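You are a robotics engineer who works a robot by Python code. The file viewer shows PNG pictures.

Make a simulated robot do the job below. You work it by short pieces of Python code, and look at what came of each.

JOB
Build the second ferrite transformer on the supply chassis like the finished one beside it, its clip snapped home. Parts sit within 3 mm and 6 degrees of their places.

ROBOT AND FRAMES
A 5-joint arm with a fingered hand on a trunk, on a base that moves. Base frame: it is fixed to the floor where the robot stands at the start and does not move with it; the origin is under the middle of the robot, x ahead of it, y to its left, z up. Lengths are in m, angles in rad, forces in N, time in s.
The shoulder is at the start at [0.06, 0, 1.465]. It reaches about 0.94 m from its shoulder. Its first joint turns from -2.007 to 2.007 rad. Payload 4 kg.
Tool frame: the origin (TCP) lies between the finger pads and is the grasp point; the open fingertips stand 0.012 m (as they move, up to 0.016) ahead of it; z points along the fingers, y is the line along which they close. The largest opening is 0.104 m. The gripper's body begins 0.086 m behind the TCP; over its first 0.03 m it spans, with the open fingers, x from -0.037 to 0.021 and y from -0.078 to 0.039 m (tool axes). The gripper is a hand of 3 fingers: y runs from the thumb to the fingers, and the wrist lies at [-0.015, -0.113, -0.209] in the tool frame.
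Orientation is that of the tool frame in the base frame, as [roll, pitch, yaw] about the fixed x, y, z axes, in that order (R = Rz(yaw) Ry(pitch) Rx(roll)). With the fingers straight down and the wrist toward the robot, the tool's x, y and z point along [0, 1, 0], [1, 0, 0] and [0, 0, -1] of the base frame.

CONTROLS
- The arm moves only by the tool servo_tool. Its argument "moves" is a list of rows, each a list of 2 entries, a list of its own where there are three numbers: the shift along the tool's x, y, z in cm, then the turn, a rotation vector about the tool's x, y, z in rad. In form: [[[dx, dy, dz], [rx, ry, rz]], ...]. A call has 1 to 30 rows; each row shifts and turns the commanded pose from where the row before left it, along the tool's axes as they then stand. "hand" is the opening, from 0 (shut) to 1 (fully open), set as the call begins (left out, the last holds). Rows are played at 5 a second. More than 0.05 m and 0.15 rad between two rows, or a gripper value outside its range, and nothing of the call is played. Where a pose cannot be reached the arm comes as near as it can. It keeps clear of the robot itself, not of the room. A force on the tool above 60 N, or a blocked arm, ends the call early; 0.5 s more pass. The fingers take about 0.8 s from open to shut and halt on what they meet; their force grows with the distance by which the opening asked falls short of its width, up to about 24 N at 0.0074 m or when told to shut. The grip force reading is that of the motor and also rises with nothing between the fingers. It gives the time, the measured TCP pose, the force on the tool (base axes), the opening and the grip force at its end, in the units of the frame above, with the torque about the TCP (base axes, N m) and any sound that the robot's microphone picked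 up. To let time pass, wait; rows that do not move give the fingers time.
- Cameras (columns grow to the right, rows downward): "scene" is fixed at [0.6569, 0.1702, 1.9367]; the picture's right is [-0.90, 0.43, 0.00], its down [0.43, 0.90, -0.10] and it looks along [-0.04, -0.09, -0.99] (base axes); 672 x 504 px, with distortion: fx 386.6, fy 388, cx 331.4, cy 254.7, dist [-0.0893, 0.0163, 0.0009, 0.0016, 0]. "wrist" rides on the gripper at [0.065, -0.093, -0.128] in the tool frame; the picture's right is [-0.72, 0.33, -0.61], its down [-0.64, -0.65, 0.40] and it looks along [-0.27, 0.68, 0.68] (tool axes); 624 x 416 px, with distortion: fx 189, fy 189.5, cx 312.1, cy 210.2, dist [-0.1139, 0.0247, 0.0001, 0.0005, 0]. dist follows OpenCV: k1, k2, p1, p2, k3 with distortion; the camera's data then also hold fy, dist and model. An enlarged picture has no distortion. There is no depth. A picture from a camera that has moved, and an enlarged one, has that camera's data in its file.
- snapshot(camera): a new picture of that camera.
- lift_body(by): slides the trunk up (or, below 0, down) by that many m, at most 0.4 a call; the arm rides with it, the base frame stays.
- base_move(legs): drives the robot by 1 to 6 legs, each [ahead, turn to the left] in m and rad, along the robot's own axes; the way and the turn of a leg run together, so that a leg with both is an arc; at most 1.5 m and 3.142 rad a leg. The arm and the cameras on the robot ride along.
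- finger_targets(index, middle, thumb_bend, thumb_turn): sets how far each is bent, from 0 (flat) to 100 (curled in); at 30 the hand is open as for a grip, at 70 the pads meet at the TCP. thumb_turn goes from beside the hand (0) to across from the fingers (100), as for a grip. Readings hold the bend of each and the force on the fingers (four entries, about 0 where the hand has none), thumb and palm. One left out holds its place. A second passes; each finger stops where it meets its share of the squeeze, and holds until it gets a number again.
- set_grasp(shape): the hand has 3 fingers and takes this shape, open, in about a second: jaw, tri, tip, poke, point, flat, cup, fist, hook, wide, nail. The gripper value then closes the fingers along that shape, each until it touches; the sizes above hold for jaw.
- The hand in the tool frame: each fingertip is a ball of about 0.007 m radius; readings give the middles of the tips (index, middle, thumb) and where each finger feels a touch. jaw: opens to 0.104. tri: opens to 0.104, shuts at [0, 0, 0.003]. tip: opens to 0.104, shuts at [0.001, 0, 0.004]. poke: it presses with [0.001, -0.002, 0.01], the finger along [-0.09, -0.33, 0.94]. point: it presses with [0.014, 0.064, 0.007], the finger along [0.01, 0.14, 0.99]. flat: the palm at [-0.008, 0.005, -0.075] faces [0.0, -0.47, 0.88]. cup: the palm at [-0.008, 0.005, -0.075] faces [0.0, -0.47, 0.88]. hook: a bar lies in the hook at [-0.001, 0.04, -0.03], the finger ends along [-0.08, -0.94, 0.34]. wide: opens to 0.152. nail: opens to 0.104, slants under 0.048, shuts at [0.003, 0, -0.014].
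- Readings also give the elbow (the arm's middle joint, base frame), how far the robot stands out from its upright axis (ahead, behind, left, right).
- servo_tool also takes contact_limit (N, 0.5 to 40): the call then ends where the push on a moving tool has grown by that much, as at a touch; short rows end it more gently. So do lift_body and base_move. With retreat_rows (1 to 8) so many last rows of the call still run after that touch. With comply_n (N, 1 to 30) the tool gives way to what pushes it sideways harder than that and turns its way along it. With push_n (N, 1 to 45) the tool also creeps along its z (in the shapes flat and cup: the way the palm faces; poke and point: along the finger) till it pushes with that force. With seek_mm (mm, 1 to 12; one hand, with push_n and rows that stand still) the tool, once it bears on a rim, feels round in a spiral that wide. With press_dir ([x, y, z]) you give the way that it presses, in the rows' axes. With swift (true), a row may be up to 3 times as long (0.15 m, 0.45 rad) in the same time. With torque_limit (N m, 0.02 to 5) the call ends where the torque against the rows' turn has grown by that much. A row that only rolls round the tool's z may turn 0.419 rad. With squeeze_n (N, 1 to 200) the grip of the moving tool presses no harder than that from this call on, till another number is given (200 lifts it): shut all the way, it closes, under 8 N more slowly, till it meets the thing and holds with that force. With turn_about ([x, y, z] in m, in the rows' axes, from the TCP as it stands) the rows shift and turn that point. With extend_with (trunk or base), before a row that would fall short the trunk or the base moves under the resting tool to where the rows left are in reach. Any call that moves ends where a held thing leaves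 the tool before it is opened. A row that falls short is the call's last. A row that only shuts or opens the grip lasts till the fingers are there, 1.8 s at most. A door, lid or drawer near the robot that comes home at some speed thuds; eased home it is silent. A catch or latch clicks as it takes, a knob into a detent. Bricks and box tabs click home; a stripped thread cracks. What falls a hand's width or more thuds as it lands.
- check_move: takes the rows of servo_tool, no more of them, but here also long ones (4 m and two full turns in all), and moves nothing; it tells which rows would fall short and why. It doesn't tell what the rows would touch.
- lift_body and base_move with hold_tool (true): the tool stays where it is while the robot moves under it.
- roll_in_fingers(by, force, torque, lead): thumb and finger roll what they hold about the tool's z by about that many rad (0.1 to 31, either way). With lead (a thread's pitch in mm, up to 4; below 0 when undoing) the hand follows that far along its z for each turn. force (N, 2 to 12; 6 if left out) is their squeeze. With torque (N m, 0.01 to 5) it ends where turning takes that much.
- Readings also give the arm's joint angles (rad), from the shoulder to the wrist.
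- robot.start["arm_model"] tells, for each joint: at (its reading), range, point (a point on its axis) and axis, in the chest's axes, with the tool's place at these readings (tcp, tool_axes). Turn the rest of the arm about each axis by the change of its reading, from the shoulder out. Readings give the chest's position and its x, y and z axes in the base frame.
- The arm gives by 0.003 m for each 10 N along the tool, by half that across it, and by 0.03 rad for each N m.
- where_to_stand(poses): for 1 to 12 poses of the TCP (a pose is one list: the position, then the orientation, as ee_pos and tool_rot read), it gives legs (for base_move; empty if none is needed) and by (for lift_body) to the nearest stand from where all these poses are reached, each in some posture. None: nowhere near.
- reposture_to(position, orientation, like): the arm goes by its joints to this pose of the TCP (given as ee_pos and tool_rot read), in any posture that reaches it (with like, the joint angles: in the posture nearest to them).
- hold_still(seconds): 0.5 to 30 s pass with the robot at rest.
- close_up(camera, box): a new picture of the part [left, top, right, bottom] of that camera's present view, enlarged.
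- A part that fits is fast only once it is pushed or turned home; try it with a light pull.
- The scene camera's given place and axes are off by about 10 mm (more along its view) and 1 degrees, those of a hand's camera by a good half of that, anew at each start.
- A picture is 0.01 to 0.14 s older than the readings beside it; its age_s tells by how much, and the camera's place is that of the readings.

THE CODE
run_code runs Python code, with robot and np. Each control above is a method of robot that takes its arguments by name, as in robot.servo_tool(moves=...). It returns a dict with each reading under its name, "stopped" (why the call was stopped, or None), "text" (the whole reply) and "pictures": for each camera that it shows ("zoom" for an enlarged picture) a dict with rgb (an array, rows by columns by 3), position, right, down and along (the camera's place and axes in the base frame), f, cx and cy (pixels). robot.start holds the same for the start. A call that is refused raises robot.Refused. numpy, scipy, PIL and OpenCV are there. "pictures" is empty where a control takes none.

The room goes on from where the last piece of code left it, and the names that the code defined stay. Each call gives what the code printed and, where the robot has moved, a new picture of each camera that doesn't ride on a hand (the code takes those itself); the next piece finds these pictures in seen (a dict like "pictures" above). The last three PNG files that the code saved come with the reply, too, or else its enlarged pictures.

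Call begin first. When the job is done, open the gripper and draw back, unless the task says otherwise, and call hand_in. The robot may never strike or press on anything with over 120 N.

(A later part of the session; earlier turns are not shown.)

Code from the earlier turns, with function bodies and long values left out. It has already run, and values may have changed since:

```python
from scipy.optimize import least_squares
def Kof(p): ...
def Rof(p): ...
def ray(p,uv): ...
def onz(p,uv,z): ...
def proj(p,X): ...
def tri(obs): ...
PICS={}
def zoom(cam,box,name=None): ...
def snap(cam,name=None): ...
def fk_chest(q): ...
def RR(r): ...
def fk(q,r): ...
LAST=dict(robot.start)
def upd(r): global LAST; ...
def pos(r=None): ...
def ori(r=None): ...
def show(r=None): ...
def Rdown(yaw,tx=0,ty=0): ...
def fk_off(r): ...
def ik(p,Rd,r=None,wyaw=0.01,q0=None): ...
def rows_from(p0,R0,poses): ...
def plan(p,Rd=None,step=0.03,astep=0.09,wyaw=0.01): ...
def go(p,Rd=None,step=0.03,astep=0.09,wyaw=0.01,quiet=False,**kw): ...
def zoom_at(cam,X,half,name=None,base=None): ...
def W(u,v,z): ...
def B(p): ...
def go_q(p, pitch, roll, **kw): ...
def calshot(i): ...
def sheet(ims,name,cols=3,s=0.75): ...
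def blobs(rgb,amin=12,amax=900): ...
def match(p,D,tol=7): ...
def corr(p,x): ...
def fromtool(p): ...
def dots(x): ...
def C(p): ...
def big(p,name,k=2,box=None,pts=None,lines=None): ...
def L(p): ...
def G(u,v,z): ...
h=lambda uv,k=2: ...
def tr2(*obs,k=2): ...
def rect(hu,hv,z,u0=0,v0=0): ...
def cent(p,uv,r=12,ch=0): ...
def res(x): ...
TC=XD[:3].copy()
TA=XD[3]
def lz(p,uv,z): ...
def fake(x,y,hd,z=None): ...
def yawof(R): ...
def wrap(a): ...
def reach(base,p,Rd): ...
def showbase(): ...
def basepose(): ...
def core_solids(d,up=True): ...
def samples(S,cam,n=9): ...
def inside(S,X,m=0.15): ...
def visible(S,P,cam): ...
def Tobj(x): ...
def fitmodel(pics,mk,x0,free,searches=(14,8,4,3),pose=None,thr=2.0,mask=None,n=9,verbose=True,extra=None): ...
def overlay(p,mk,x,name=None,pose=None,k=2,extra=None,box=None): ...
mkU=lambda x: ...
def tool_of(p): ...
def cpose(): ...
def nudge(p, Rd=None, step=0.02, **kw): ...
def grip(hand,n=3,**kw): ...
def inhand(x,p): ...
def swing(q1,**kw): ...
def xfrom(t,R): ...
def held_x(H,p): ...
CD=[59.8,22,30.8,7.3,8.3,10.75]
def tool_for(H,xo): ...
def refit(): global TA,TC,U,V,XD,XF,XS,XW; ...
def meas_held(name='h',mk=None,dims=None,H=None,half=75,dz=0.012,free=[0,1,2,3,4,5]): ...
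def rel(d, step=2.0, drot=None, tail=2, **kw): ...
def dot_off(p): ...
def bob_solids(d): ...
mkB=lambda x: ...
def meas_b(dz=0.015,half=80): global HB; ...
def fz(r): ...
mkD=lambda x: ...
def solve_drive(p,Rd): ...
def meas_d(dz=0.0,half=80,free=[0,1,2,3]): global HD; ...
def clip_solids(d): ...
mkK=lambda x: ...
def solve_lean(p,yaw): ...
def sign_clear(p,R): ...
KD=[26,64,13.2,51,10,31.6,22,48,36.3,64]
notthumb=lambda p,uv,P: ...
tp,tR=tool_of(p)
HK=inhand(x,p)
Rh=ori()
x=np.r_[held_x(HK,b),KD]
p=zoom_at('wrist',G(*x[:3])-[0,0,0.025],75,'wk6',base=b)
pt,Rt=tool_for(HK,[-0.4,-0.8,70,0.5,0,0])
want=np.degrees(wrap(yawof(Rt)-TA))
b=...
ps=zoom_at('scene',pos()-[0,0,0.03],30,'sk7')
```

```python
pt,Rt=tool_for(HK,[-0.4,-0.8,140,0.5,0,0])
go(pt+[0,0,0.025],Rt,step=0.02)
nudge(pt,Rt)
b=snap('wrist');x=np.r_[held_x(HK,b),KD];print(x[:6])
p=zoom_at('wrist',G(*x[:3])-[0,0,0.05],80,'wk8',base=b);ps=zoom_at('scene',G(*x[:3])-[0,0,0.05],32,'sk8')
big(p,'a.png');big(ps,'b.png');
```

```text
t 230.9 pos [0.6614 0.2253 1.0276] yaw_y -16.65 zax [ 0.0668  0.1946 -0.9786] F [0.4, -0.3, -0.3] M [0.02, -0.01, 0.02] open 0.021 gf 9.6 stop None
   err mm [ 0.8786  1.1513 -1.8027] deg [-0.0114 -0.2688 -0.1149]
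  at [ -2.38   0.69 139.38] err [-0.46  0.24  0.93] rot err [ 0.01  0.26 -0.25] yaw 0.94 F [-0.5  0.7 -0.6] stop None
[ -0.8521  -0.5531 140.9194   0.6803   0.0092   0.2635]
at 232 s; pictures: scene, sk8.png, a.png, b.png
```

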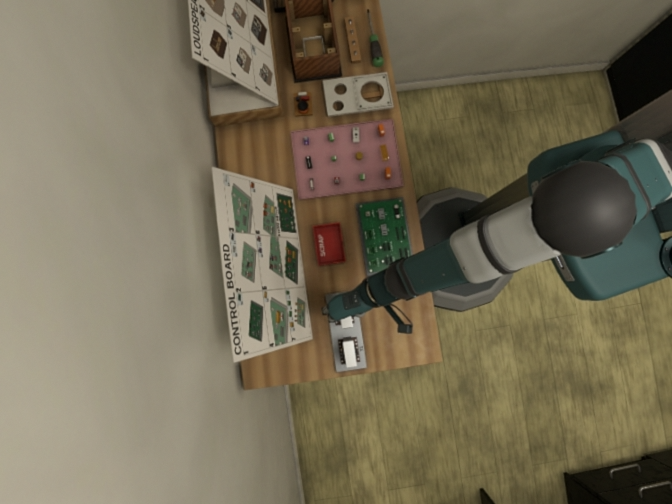

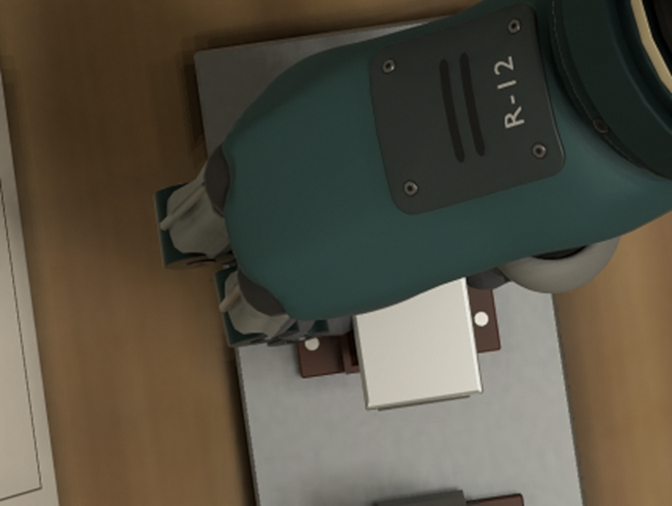

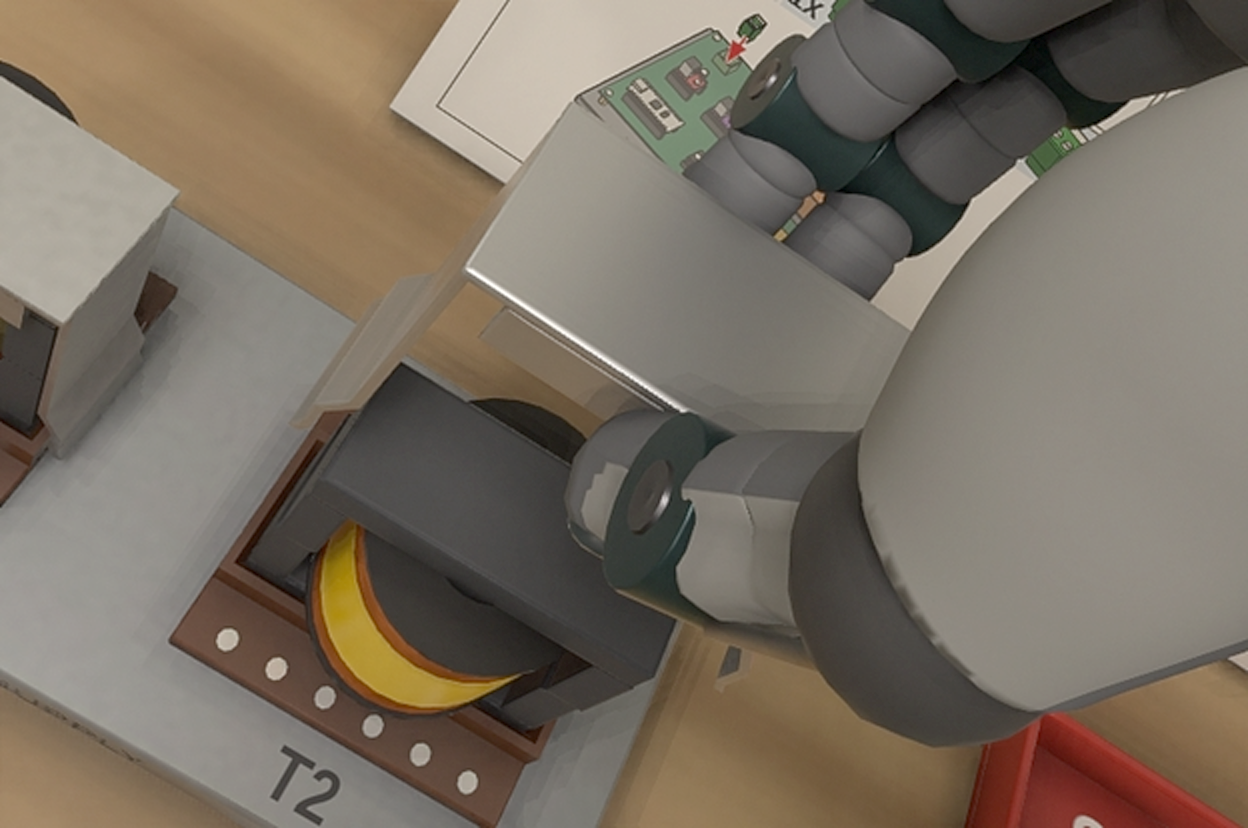

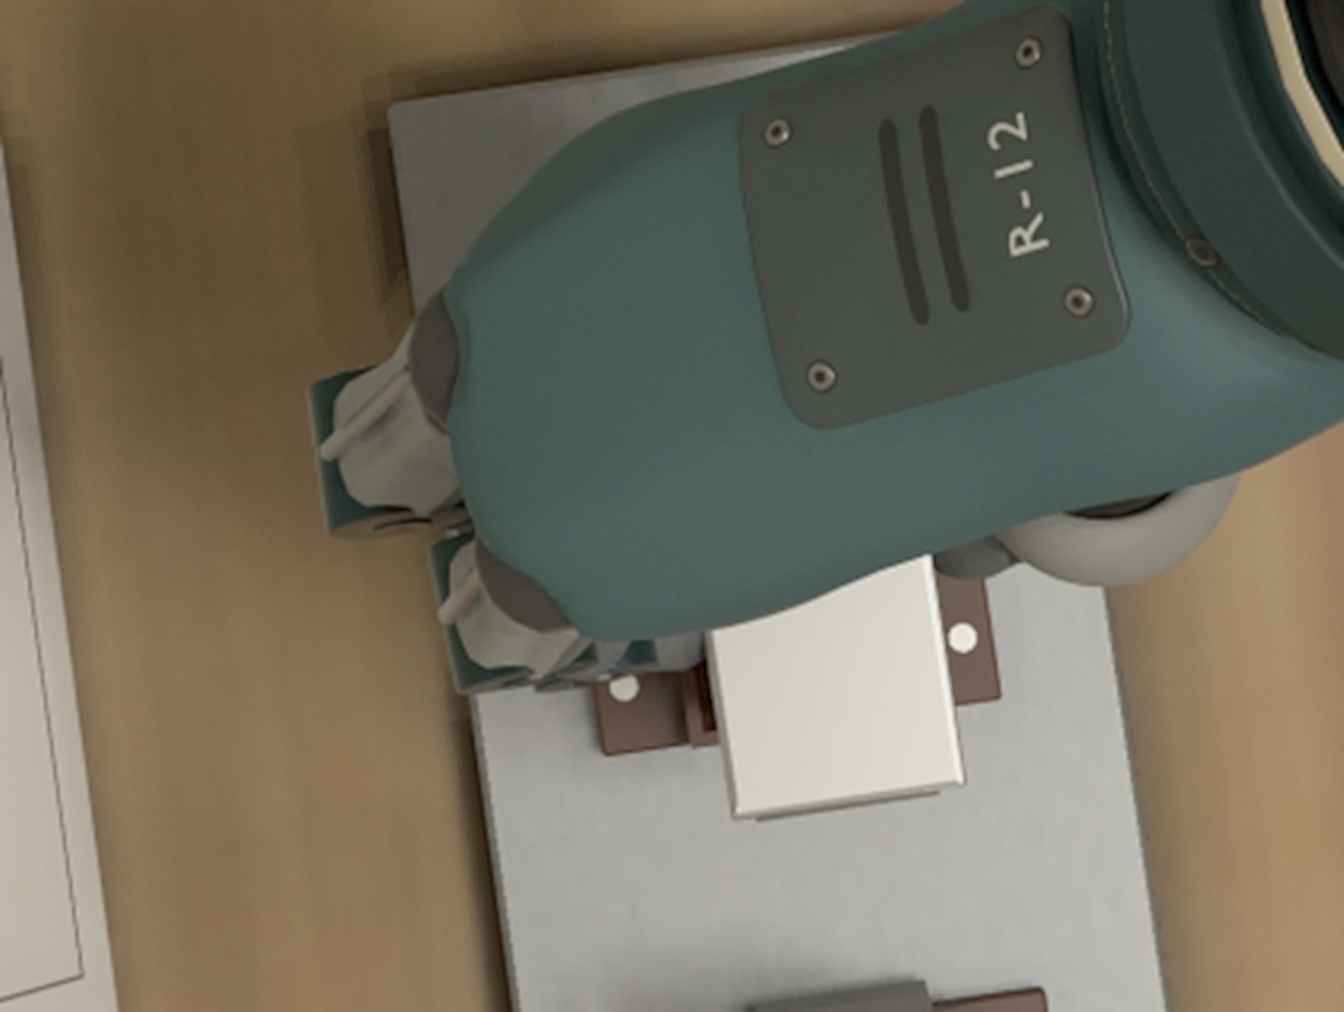

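```python
o=dot_off(p);os_=dot_off(ps)
def shifted(p,o):
    c=C(p);c['position']=c['position']-W(*o)/1000;return c
cw=shifted(p,o);cs=C(ps)
for n,a,b_ in [('A',(467,268),(964,784)),('B',(572,101),(734,819)),('t+',(292,421),(938,793))]:
    X,e=tri([(cw,h(a)),(cs,h(b_))]);print(n,L(X).round(1),round(e[0]*1000,2))
lzc=lambda c,uv,z:L(onz(c,h(uv),TC[2]+z/1000)).round(1)
print('scene',lzc(cs,(964,784),141),lzc(cs,(734,819),141),lzc(cs,(938,793),77),lzc(cs,(757,820),77),'edge',lzc(cs,(931,557),141),lzc(cs,(705,632),141))
print('wrist',lzc(cw,(467,268),141),lzc(cw,(572,101),141),lzc(cw,(292,421),77),lzc(cw,(718,688),76))
print('core',lzc(cw,(322,481),61.5),lzc(cw,(402,362),61.5),lzc(cw,(657,676),61.5))
print('T1',lzc(cw,(58,322),63),lzc(cw,(180,191),63),lzc(cw,(58,459),-1))
print(L(cs['position']),L(cw['position']))
big(p,'a.png',k=6,box=(120,110,260,240));big(p,'b.png',k=6,box=(300,270,420,370));
```

```text
dots 6 [-0.66  0.55  0.  ] [0.01 0.04 0.  ]
   dots 2 [-0.1   0.24  0.  ] [0.01 0.12 0.  ]
A [-14.4  30.9 144.7] 0.01
B [ 11.4  31.2 143.4] 0.03
t+ [-13.5  37.   80.3] 0.08
scene [-14.5  31.2 141. ] [ 11.4  31.4 141. ] [-13.6  37.4  77. ] [ 8.2 37.5 77. ] edge [-14.5   6.  141. ] [ 11.6  10.6 141. ]
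wrist [-12.4  30.7 141. ] [ 13.1  31.2 141. ] [-12.3  37.   77. ] [-12.4 -35.6  76. ]
core [-11.8  28.4  61.5] [ 9.9 28.2 61.5] [-10.5 -30.9  61.5]
T1 [-12.7  72.4  63. ] [13.4 71.8 63. ] [-11.1  67.4  -1. ]
[  18.2156  -48.8615 1053.0967] [-83.6387  35.8673 275.6793]
at 232 s; pictures: a.png, b.png
```

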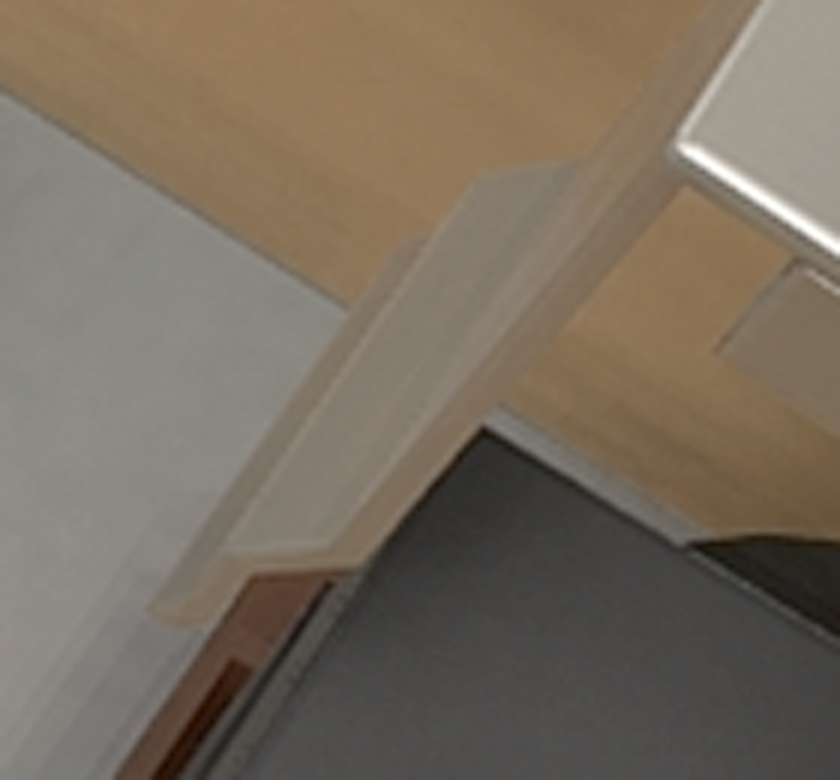

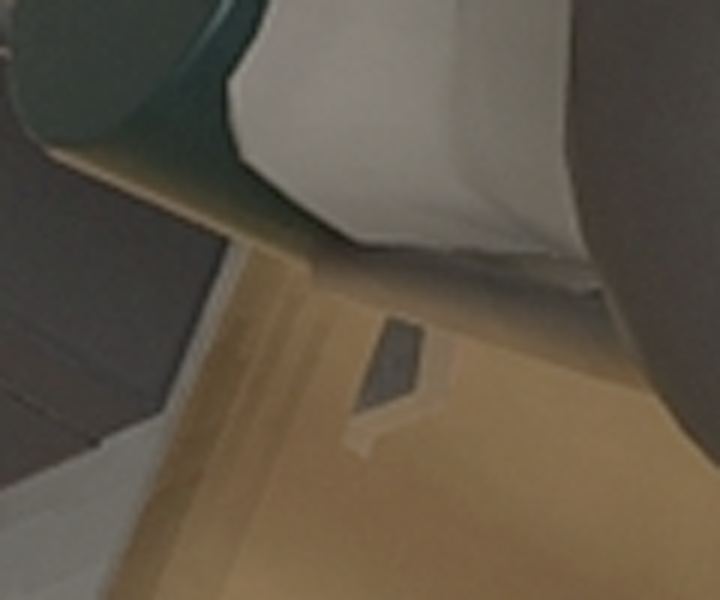

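```python
KP={'A':[-12.9,32,0],'B':[12.9,32,0],'t+':[-11,36.4,-63.6],'t+b':[11,36.4,-63.6],'t-':[-11,-36.4,-63.6],'f+':[-13.2,25.8,-10]}
def pnp(obs,x0):
    def f(x):
        t,R=Tobj(x);return np.concatenate([(proj(c,t+R@np.array(KP[n])/1000)[0]-uv)*w for c,n,uv,w in obs])
    s=least_squares(f,x0);print('pnp',s.x.round(2),'res',s.fun.round(1));return s.x
h6=lambda uv,b:(b[0]+(uv[0]+.5)/6-.5,b[1]+(uv[1]+.5)/6-.5)
obs=[(cw,'A',h6((674,150),(120,110)),1),(cw,'B',h((572,101)),1),(cw,'t+',h6((148,609),(120,110)),1),(cw,'t+b',h6((395,248),(120,110)),.7),(cw,'t-',h6((366,459),(300,270)),1),(cw,'f+',h6((718,351),(120,110)),.5),
(cs,'A',h((964,784)),.5),(cs,'B',h((734,819)),.5),(cs,'t+',h((938,793)),.5),(cs,'t+b',h((757,820)),.5)]
xk=pnp(obs[:6],[0,-1,141,0.3,1.5,1.3]);xk=pnp(obs,xk)
far=lambda p,uv,P:(uv[:,1]>uv[:,0]*0.9+10)
xu=fitmodel([p],mkD,np.r_[o[0]-0.5,o[1]-1.2,30.8,1,0,0,CD],[0,1,3],searches=(5,3,2),n=14,extra=[('c',[0,0,-1],[21.5,21.5])]);print('upper',xu[:3]-o)
xl=fitmodel([p],mkU,np.r_[o[0],o[1],0,0.5,0,0,CD],[0,1,3],searches=(5,3,2),n=14,extra=[('c',[0,0,30],[21.5,21.5]),('b',[0,0,46.5],[11,30,15.3]),('b',[0,0,2.5],[14.5,33.5,3])]);print('lower',xl[:3]-o)
p2=zoom_at('wrist',G(0,0,28),52,'wk9');big(p2,'a.png');
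```

```text
pnp [ -0.75  -0.86 142.08   0.56   1.58   1.76] res [ 0.1 -0.4 -0.3  0.2 -0.4  0.9  1.  -1.2 -0.2 -0.   0.3  0.3]
pnp [ -1.02  -0.87 142.35   0.48   1.59   1.52] res [-0.2  0.  -0.2  0.3 -0.3  0.4  1.2 -1.6 -0.  -0.   0.2  0.5 -0.6  0.2 -0.6  0.1  1.  -0.1  0.4  0.1]
fit [-1.08  0.04 30.8   0.3   0.    0.   59.8  22.   30.8   7.3   8.3  10.75] n 231 med 0.5 sd [0.08 0.06 0.28]
upper [-0.4214 -0.5135 30.8   ]
fit [-1.26  0.93  0.    0.16  0.    0.   59.8  22.   30.8   7.3   8.3  10.75] n 184 med 0.32 sd [0.1  0.06 0.21]
lower [-0.6037  0.3726  0.    ]
at 232 s; pictures: wk9.png, a.png
```

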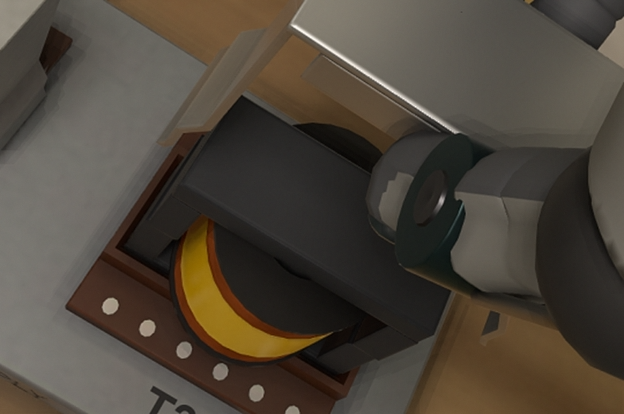

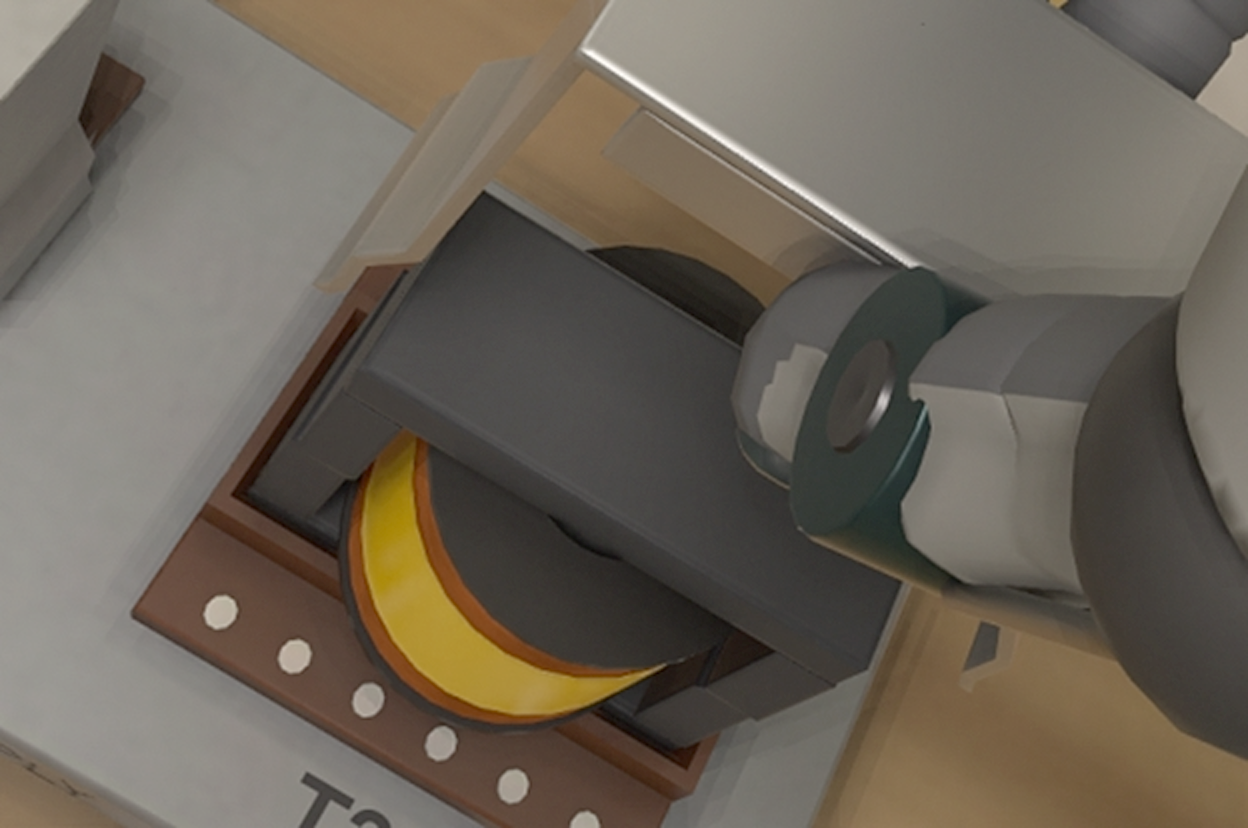

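```python
xk2=xk.copy();xk2[:3]+=o;HK=inhand(xk2,p);print(HK[0]*1000)
pt,Rt=tool_for(HK,[-0.4,-0.6,90,0.6,0,0]);want=np.degrees(wrap(yawof(Rt)-TA));bp=basepose()
ds=np.array([0,10,20.]);ys=[reach(bp+[0,0,np.radians(d),0],pt,Rt)[0] for d in ds];print(want,ys)
dl=float(np.interp(-want,-np.array(ys),ds));print('turn',dl)
rel([0,0,35],step=10)
q1=LAST['joint angles'][0]
r=upd(robot.base_move(legs=[[0,float(np.radians(dl))]]));showbase();print(L(pos()),reach(basepose(),pt,Rt))
go(pt+[0,0,0.08],Rt,step=0.02)
nudge(pt+[0,0,0.05],Rt)
def kshot(name,dz=0.04,half=75):
    b=snap('wrist');x=np.r_[held_x(HK,b),KD]
    p=zoom_at('wrist',G(*x[:3])-[0,0,dz],half,base=b);PICS[name]=p;ps=zoom_at('scene',G(0,15,x[2]-30),28);PICS[name+'s']=ps
    o=dot_off(p);print('held',(x[:3]-o).round(2),x[3:6].round(2));return x,p,ps,o
x,p,ps,o=kshot('k10');overlay(p,mkK,x,'a.png');big(ps,'b.png');
```

```text
[-0.3819  0.6876 -3.1191]
1.0815285803326788 [np.float64(3.56846426925379), np.float64(2.4472587557534777), np.float64(1.340485230995343)]
turn 20.0
  tcp [ -4.1   1.1 175.6] F [-0.1 -0.   0.4] M [-0.01 -0.03  0.  ] ff [5.6, 3.9, 0.0, 0.1, 9.4, 0.0] stop None
base uv [-566.2868 -183.3199] hd 29.07 chest z 1.3257 [0.64, 0.286, 0.326, 0.326] None
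[-97.6174 179.2719 175.0463] (np.float64(1.3888977075076003), np.float64(1.002836560345401e-07), array([ 0.2597,  0.9511,  0.    ,  1.9826,  0.    , -0.4833,  0.281 ]))
t 237.7 pos [0.6628 0.2248 1.0324] yaw_y -16.41 zax [ 0.0745  0.1617 -0.984 ] F [0.3, -0.1, -0.3] M [0.05, 0.0, 0.03] open 0.0201 gf 10.1 stop None
   err mm [ 1.4687  1.0459 -0.535 ] deg [-0.0648 -0.0205 -0.115 ]
  at [ -2.43  -0.03 137.32] err [-1.4  -0.34  0.34] rot err [-0.15 -0.15 -0.  ] yaw 1.37 F [-0.7 -0.7 -0.9] stop None
   dots 5 [0.42 0.79 0.  ] [0.02 0.02 0.  ]
held [ -2.22  -1.72 140.34] [ 0.89 -0.15 -0.15]
at 239 s; pictures: scene, a.png, b.png
```

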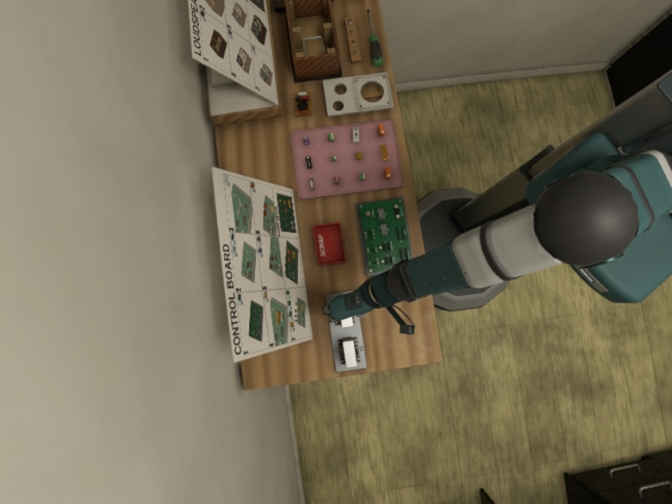

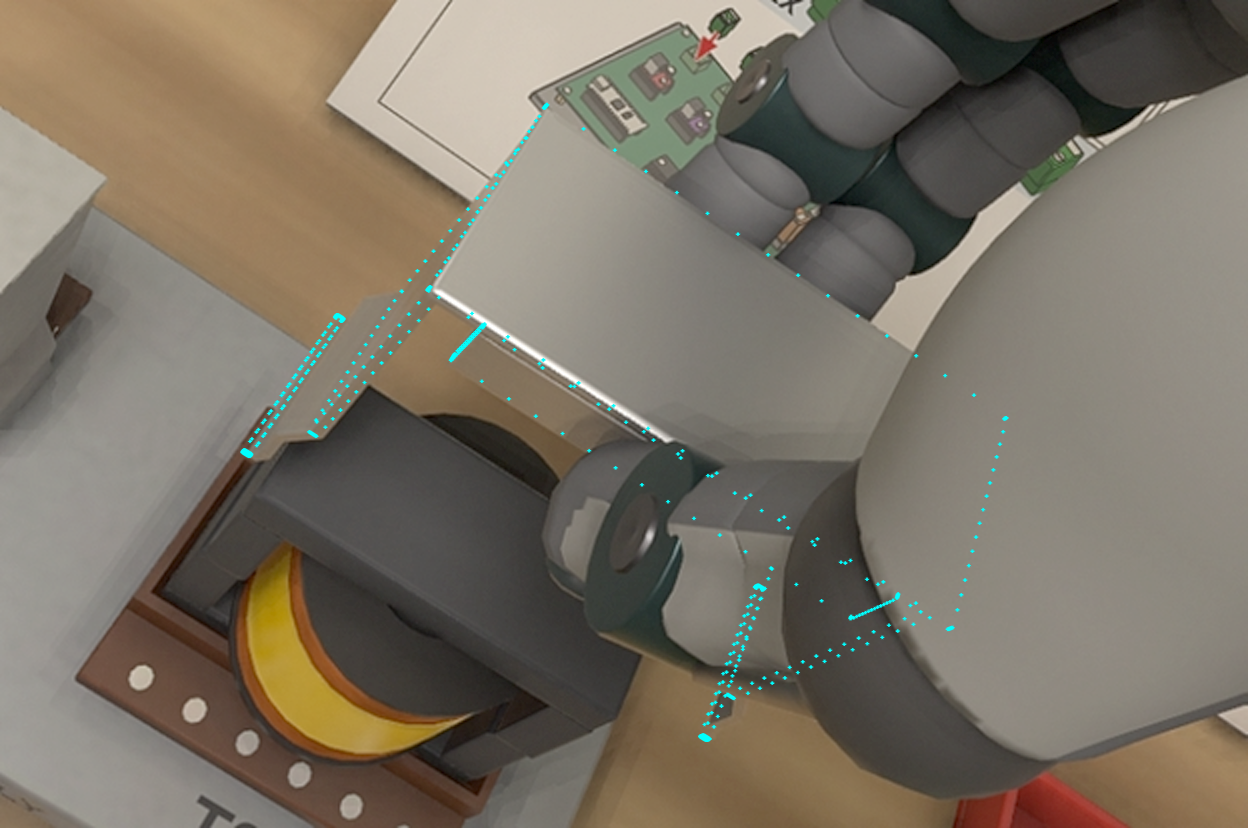

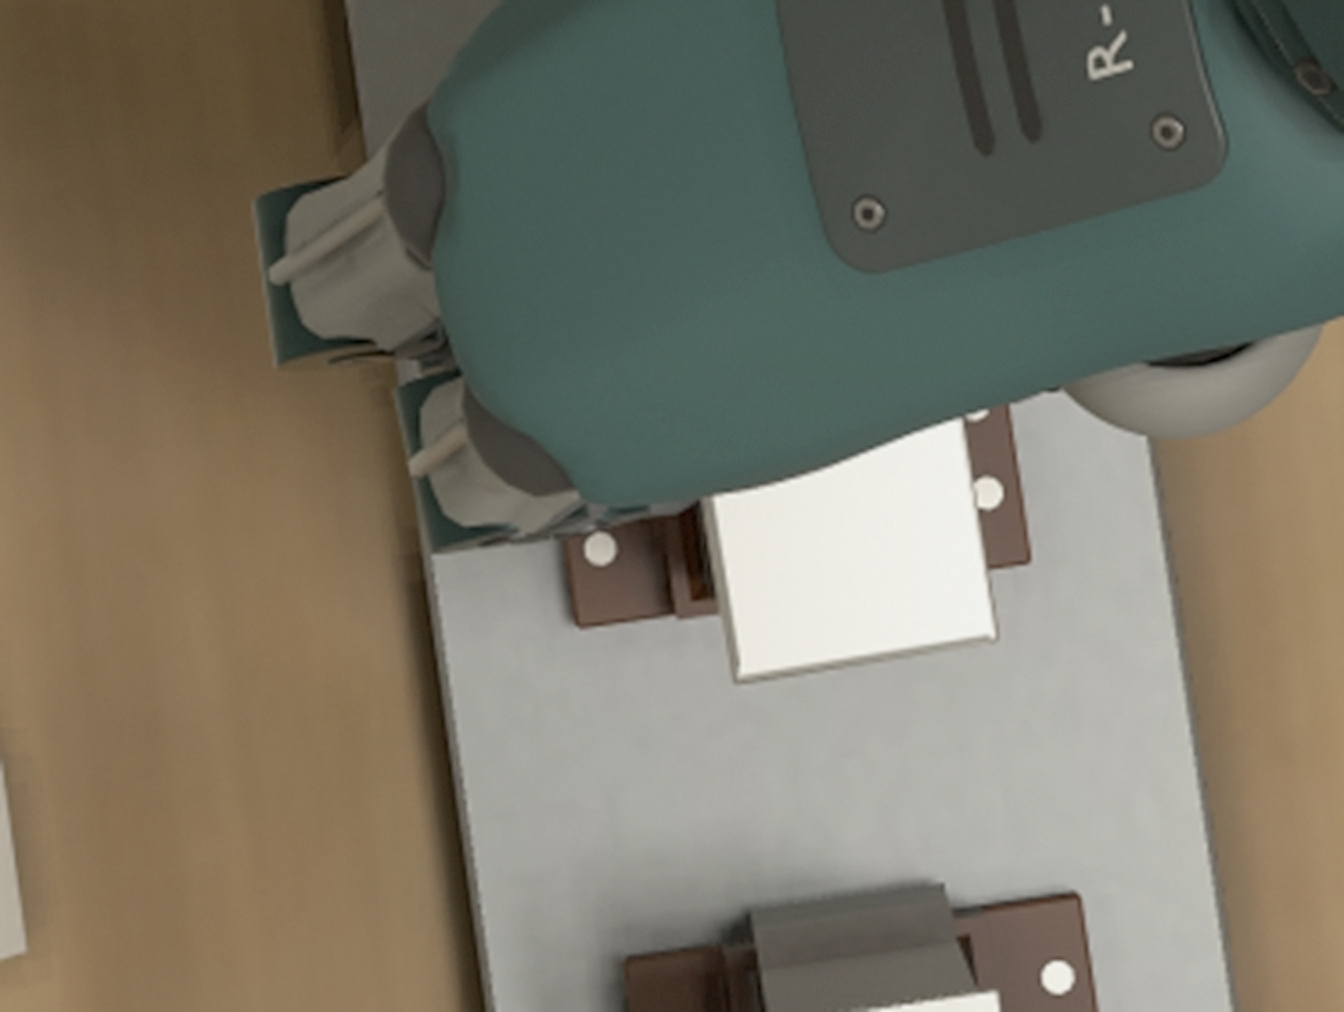

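```python
rel([1.8,1.0,-8],step=3)
x,p,ps,o=kshot('k11');e=x[:3]-o
rel([(-0.4-e[0])*0.8,(-0.8-e[1])*0.8,-18],step=2.5,contact_limit=3)
x,p,ps,o=kshot('k12');overlay(p,mkK,x,'a.png');big(ps,'b.png');
```

```text
tcp [ -0.7   0.3 128.9] F [ 0.3 -0.1 -0.4] M [-0.02  0.    0.01] ff [5.6, 3.9, 0.0, 0.0, 9.5, 0.0] stop None
   dots 5 [0.39 0.73 0.  ] [0.06 0.05 0.  ]
held [  0.69  -0.9  131.04] [ 0.84 -0.12 -0.11]
  tcp [ -3.3  -0.2 110.1] F [-0.2 -0.  -0.1] M [-0.01 -0.03  0.01] ff [5.8, 3.8, 0.1, 0.1, 9.6, 0.0] stop None
   dots 6 [-0.38  0.43  0.  ] [0.2  0.09 0.  ]
held [ -1.44  -0.38 114.36] [ 0.89 -0.1  -0.13]
at 242 s; pictures: scene, a.png, b.png
```

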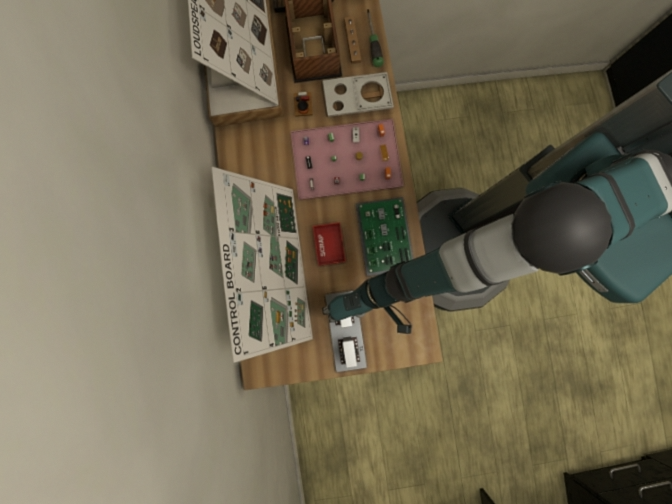

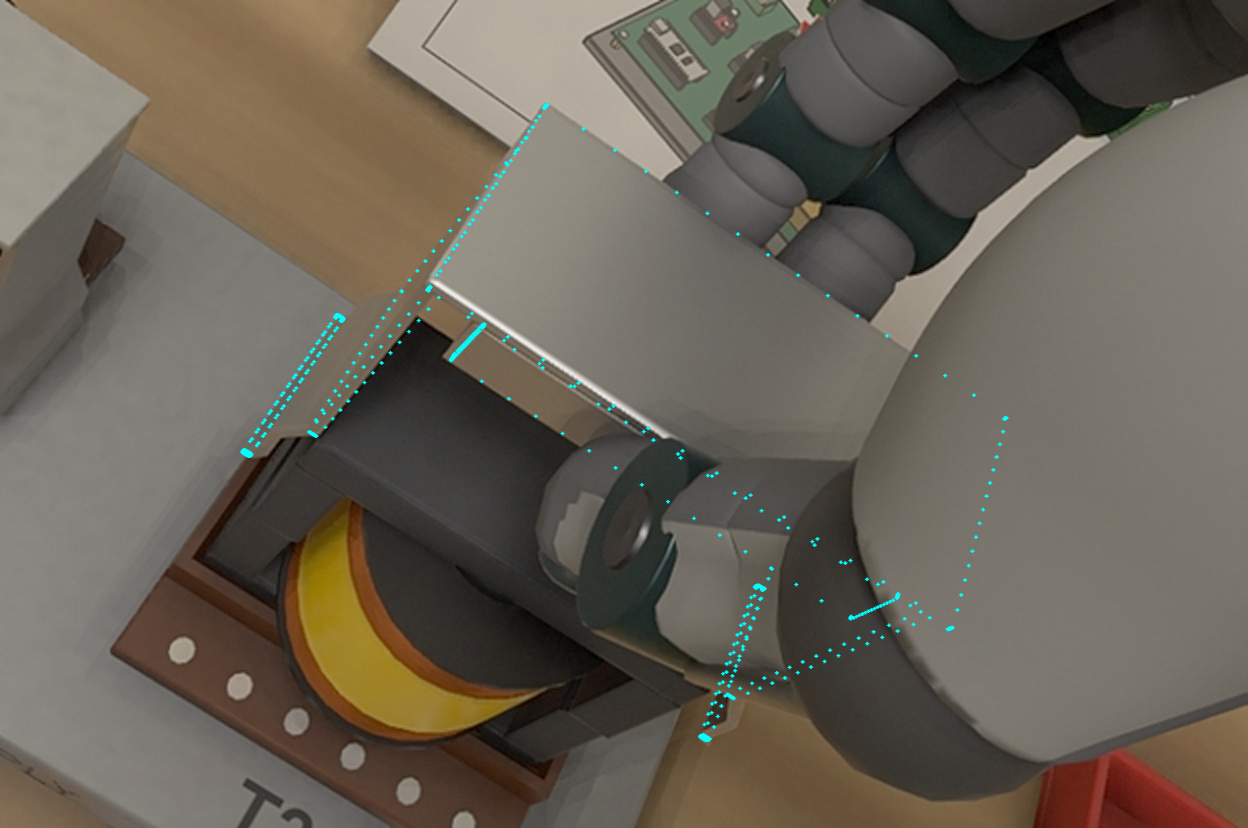

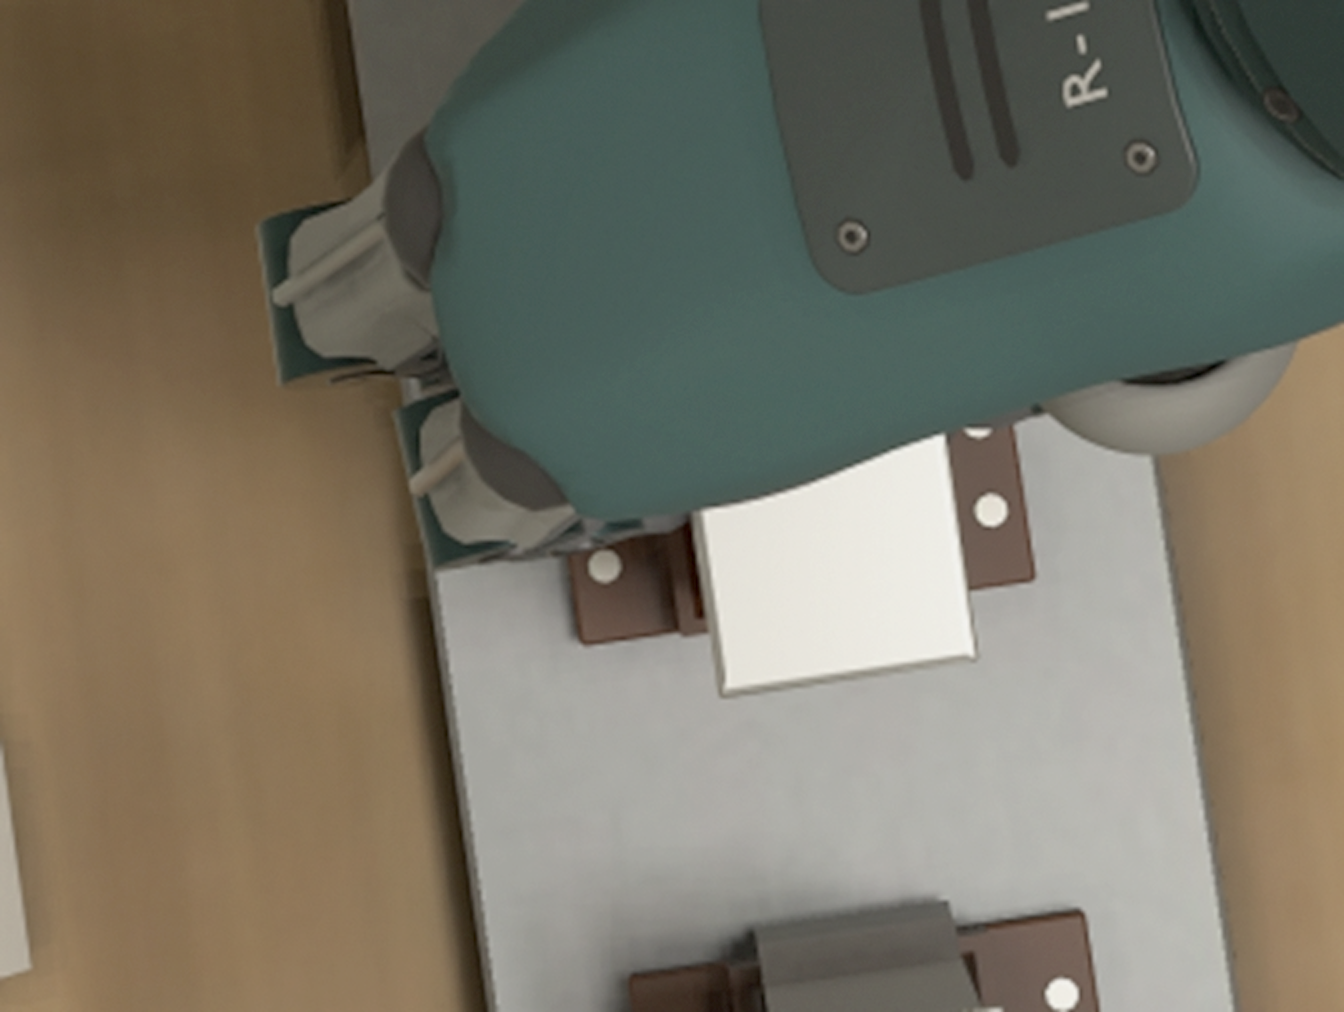

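```python
def topfit(ps,z):
    mk=lambda x:[('b',[0,0,-0.4],[x[6]/2,32,0.4])]
    return fitmodel([ps],mk,[-0.5,-0.5,z,0.8,0,0,25.8],[0,1,3,6],searches=(10,5,3),n=30,mask=lambda p,uv,P:P[:,1]>14,verbose=False)[[0,1,3,6]].round(2)
print(topfit(ps,x[2]))
for i in range(9):
    r=rel([0,0,-4],step=1.3,tail=2)
    if fz(r)>2.5: break
x,p,ps,o=kshot('k13',dz=0.033);print(topfit(ps,x[2]));overlay(p,mkK,x,'a.png');big(ps,'b.png');
```

```text
[-1.41 -1.13 -0.21 25.43]
  tcp [ -2.2  -0.1 107.4] F [-0.1  0.2 -0.4] M [-0.01 -0.   -0.02] ff [5.7, 3.8, 0.0, 0.0, 9.6, 0.0] stop None
  tcp [ -0.8  -0.3 103.7] F [ 0.1  0.  -0.7] M [-0.01 -0.    0.03] ff [5.5, 3.8, 0.1, 0.1, 9.3, 0.0] stop None
  tcp [-1.9 -0.3 99.8] F [0.4 0.1 0.1] M [-0.02 -0.02  0.01] ff [5.5, 3.8, 0.1, 0.0, 9.1, 0.0] stop None
  tcp [-2.4  0.6 95. ] F [-0.1 -0.2  0.1] M [ 0.02 -0.02  0.  ] ff [5.5, 3.8, 0.1, 0.1, 9.2, 0.0] stop None
  tcp [-1.5  0.1 92.2] F [ 0.3 -0.3 -0. ] M [ 0.01 -0.02  0.02] ff [6.7, 3.3, 0.1, 0.0, 10.1, 0.1] stop None
  tcp [-1.1  0.8 87.8] F [ 0.6 -0.1 -0.6] M [ 0.01 -0.03 -0.02] ff [6.0, 3.4, 0.0, 0.1, 9.4, 0.0] stop None
  tcp [-2.4 -0.3 83.3] F [-0.1  0.1 -0. ] M [-0.   -0.02 -0.01] ff [6.0, 3.3, 0.0, 0.0, 9.4, 0.0] stop None
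  tcp [-1.6  0.1 78.2] F [-0.2  0.1 -0.2] M [-0.03 -0.02 -0.03] ff [5.9, 3.3, 0.0, 0.1, 9.5, 0.0] stop None
  tcp [ 0.1  0.5 74. ] F [-0.3  0.3  0. ] M [0.04 0.01 0.02] ff [6.1, 3.3, 0.0, 0.1, 9.3, 0.0] stop None
   dots 6 [0.07 1.24 0.  ] [0.05 0.05 0.  ]
held [ 0.14 -1.2  76.64] [ 0.91 -0.03 -0.15]
[-0.17 -0.5   0.5  25.55]
at 254 s; pictures: scene, a.png, b.png
```

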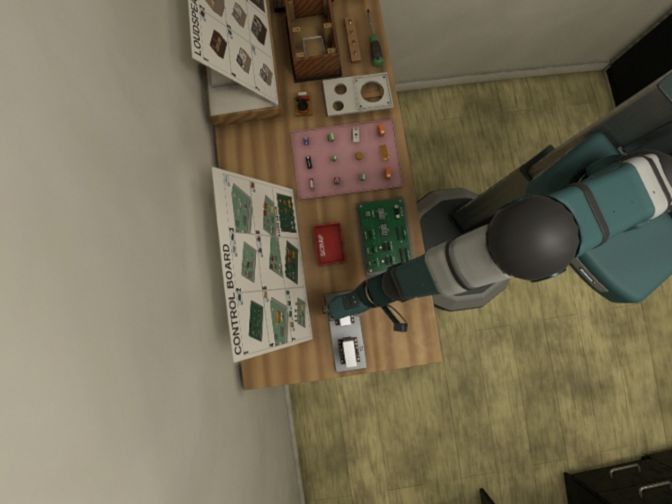

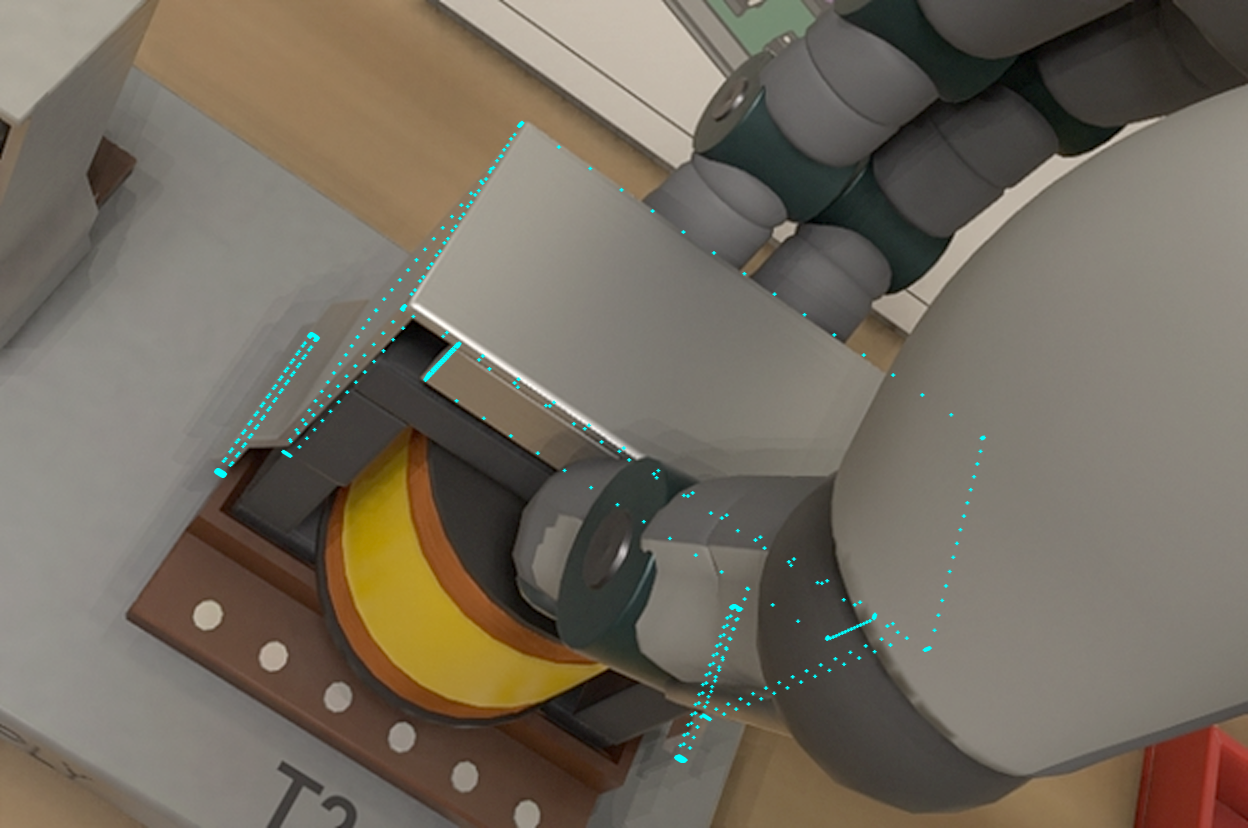

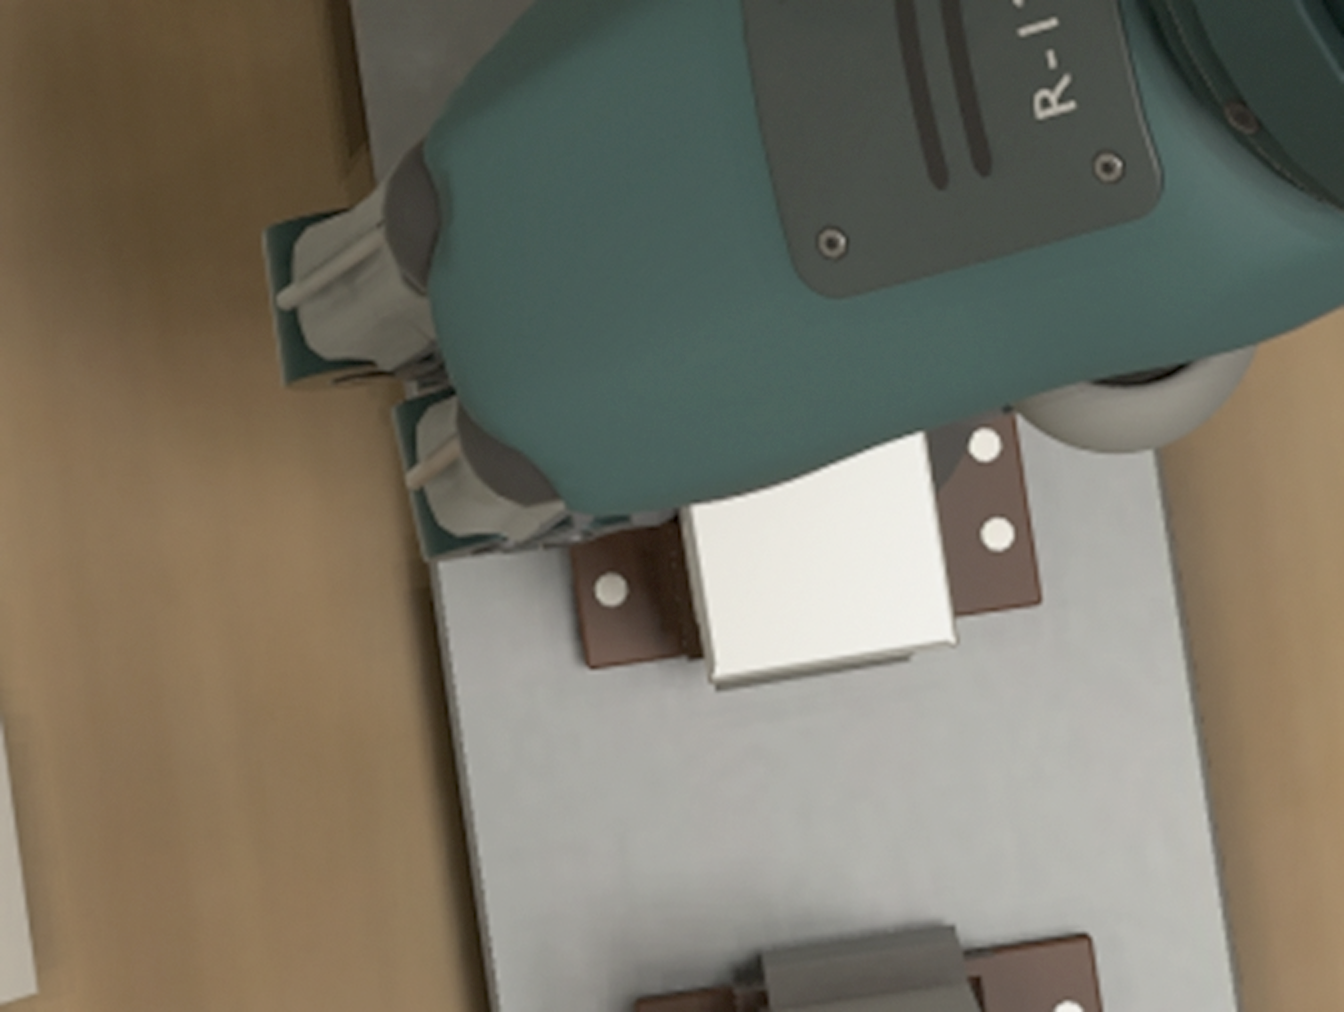

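```python
rel([-0.3,0,-2],step=1,tail=2)
for i in range(9):
    r=rel([0,0,-1.3],step=0.7,tail=3)
    if fz(r)>2.5: break
x,p,ps,o=kshot('k14',dz=0.033);print(topfit(ps,x[2]));overlay(p,mkK,x,'a.png');print(r['text'])
```

```text
tcp [-1.5  0.1 73.3] F [-0.4 -0.3 -0.5] M [-0.01 -0.03 -0.02] ff [5.9, 3.7, 0.0, 0.0, 9.7, 0.0] stop None
  tcp [-1.9  1.1 71. ] F [-0.1 -0.  -0.4] M [0.01 0.01 0.03] ff [6.1, 4.0, 0.1, 0.0, 10.0, 0.0] stop None
  tcp [-1.1 -0.3 69. ] F [-0.5  0.1 -0.3] M [0.01 0.   0.01] ff [6.0, 4.1, 0.0, 0.0, 10.1, 0.1] stop None
  tcp [-0.3  0.8 67.8] F [-0.1  0.5 -0.2] M [0.02 0.01 0.02] ff [5.9, 4.0, 0.0, 0.1, 9.9, 0.0] stop None
  tcp [-0.2  0.6 66.7] F [-0.2  0.4  0.2] M [ 0.03 -0.03 -0.02] ff [5.5, 4.0, 0.0, 0.0, 9.8, 0.1] stop None
  tcp [-0.2 -0.  67.1] F [-0.8  0.1  1. ] M [-0.   -0.03  0.  ] ff [5.5, 6.4, 0.0, 0.0, 10.4, 0.0] stop None
  tcp [-1.6 -0.  67. ] F [-0.   1.6  2.4] M [-0.   -0.03  0.03] ff [5.7, 6.9, 0.0, 0.0, 10.0, 0.1] stop None
  tcp [-1.4 -0.1 66.6] F [0.1 1.2 4.3] M [-0.01 -0.07  0.01] ff [5.4, 8.8, 0.1, 0.0, 10.2, 0.1] stop None
   dots 6 [0.87 1.23 0.  ] [0.04 0.06 0.  ]
held [ 0.72 -1.25 69.74] [ 0.82 -0.12 -0.22]
[ 0.22 -0.53 -0.41 25.64]
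time: 262.3
ee_pos: [0.6609, 0.2235, 0.9326]
tool_rot: [3.111, -0.174, 1.291]
force: [-0.4, 0.9, 4.4]
mean force: [0.43, 1.17, 4.27]
moment: [-0.03, -0.06, 0.01]
opening: 0.0208
grasp_force: 10.1
shape: jaw
bend: [62.0, 62.0, 63.0, 100.0]
finger forces: [5.4, 8.8, 0.1, 0.0, 10.2, 0.1]
fingertips: [[0.0059, 0.0185, 0.0047], [-0.0107, 0.0181, 0.0038], [0.0009, -0.0186, 0.0028]]
touch: [[0.0055, 0.0143, 0.0039], [-0.0133, 0.0132, 0.0076], [0.0001, -0.0131, 0.0038]]
joint angles: [0.264, 1.011, 0.0, 1.951, 0.0, -0.517, 0.276]
elbow: [0.4306, 0.2124, 1.4737]
joints allow a turn about the tool's z of: [0.0, 0.0]
trunk travel left (down, up): [-0.839, 0.151]
robot x, y, heading: [0.0637, 0.22, 0.201]
stands out: [0.629, 0.286, 0.326, 0.326]
chest position: [0.0666, 0.2209, 1.3257]
chest axes: [[0.9803, 0.1973, 0.0002], [-0.1973, 0.9803, -0.0002], [-0.0003, 0.0002, 1.0]]
at 262 s; pictures: scene, a.png
```

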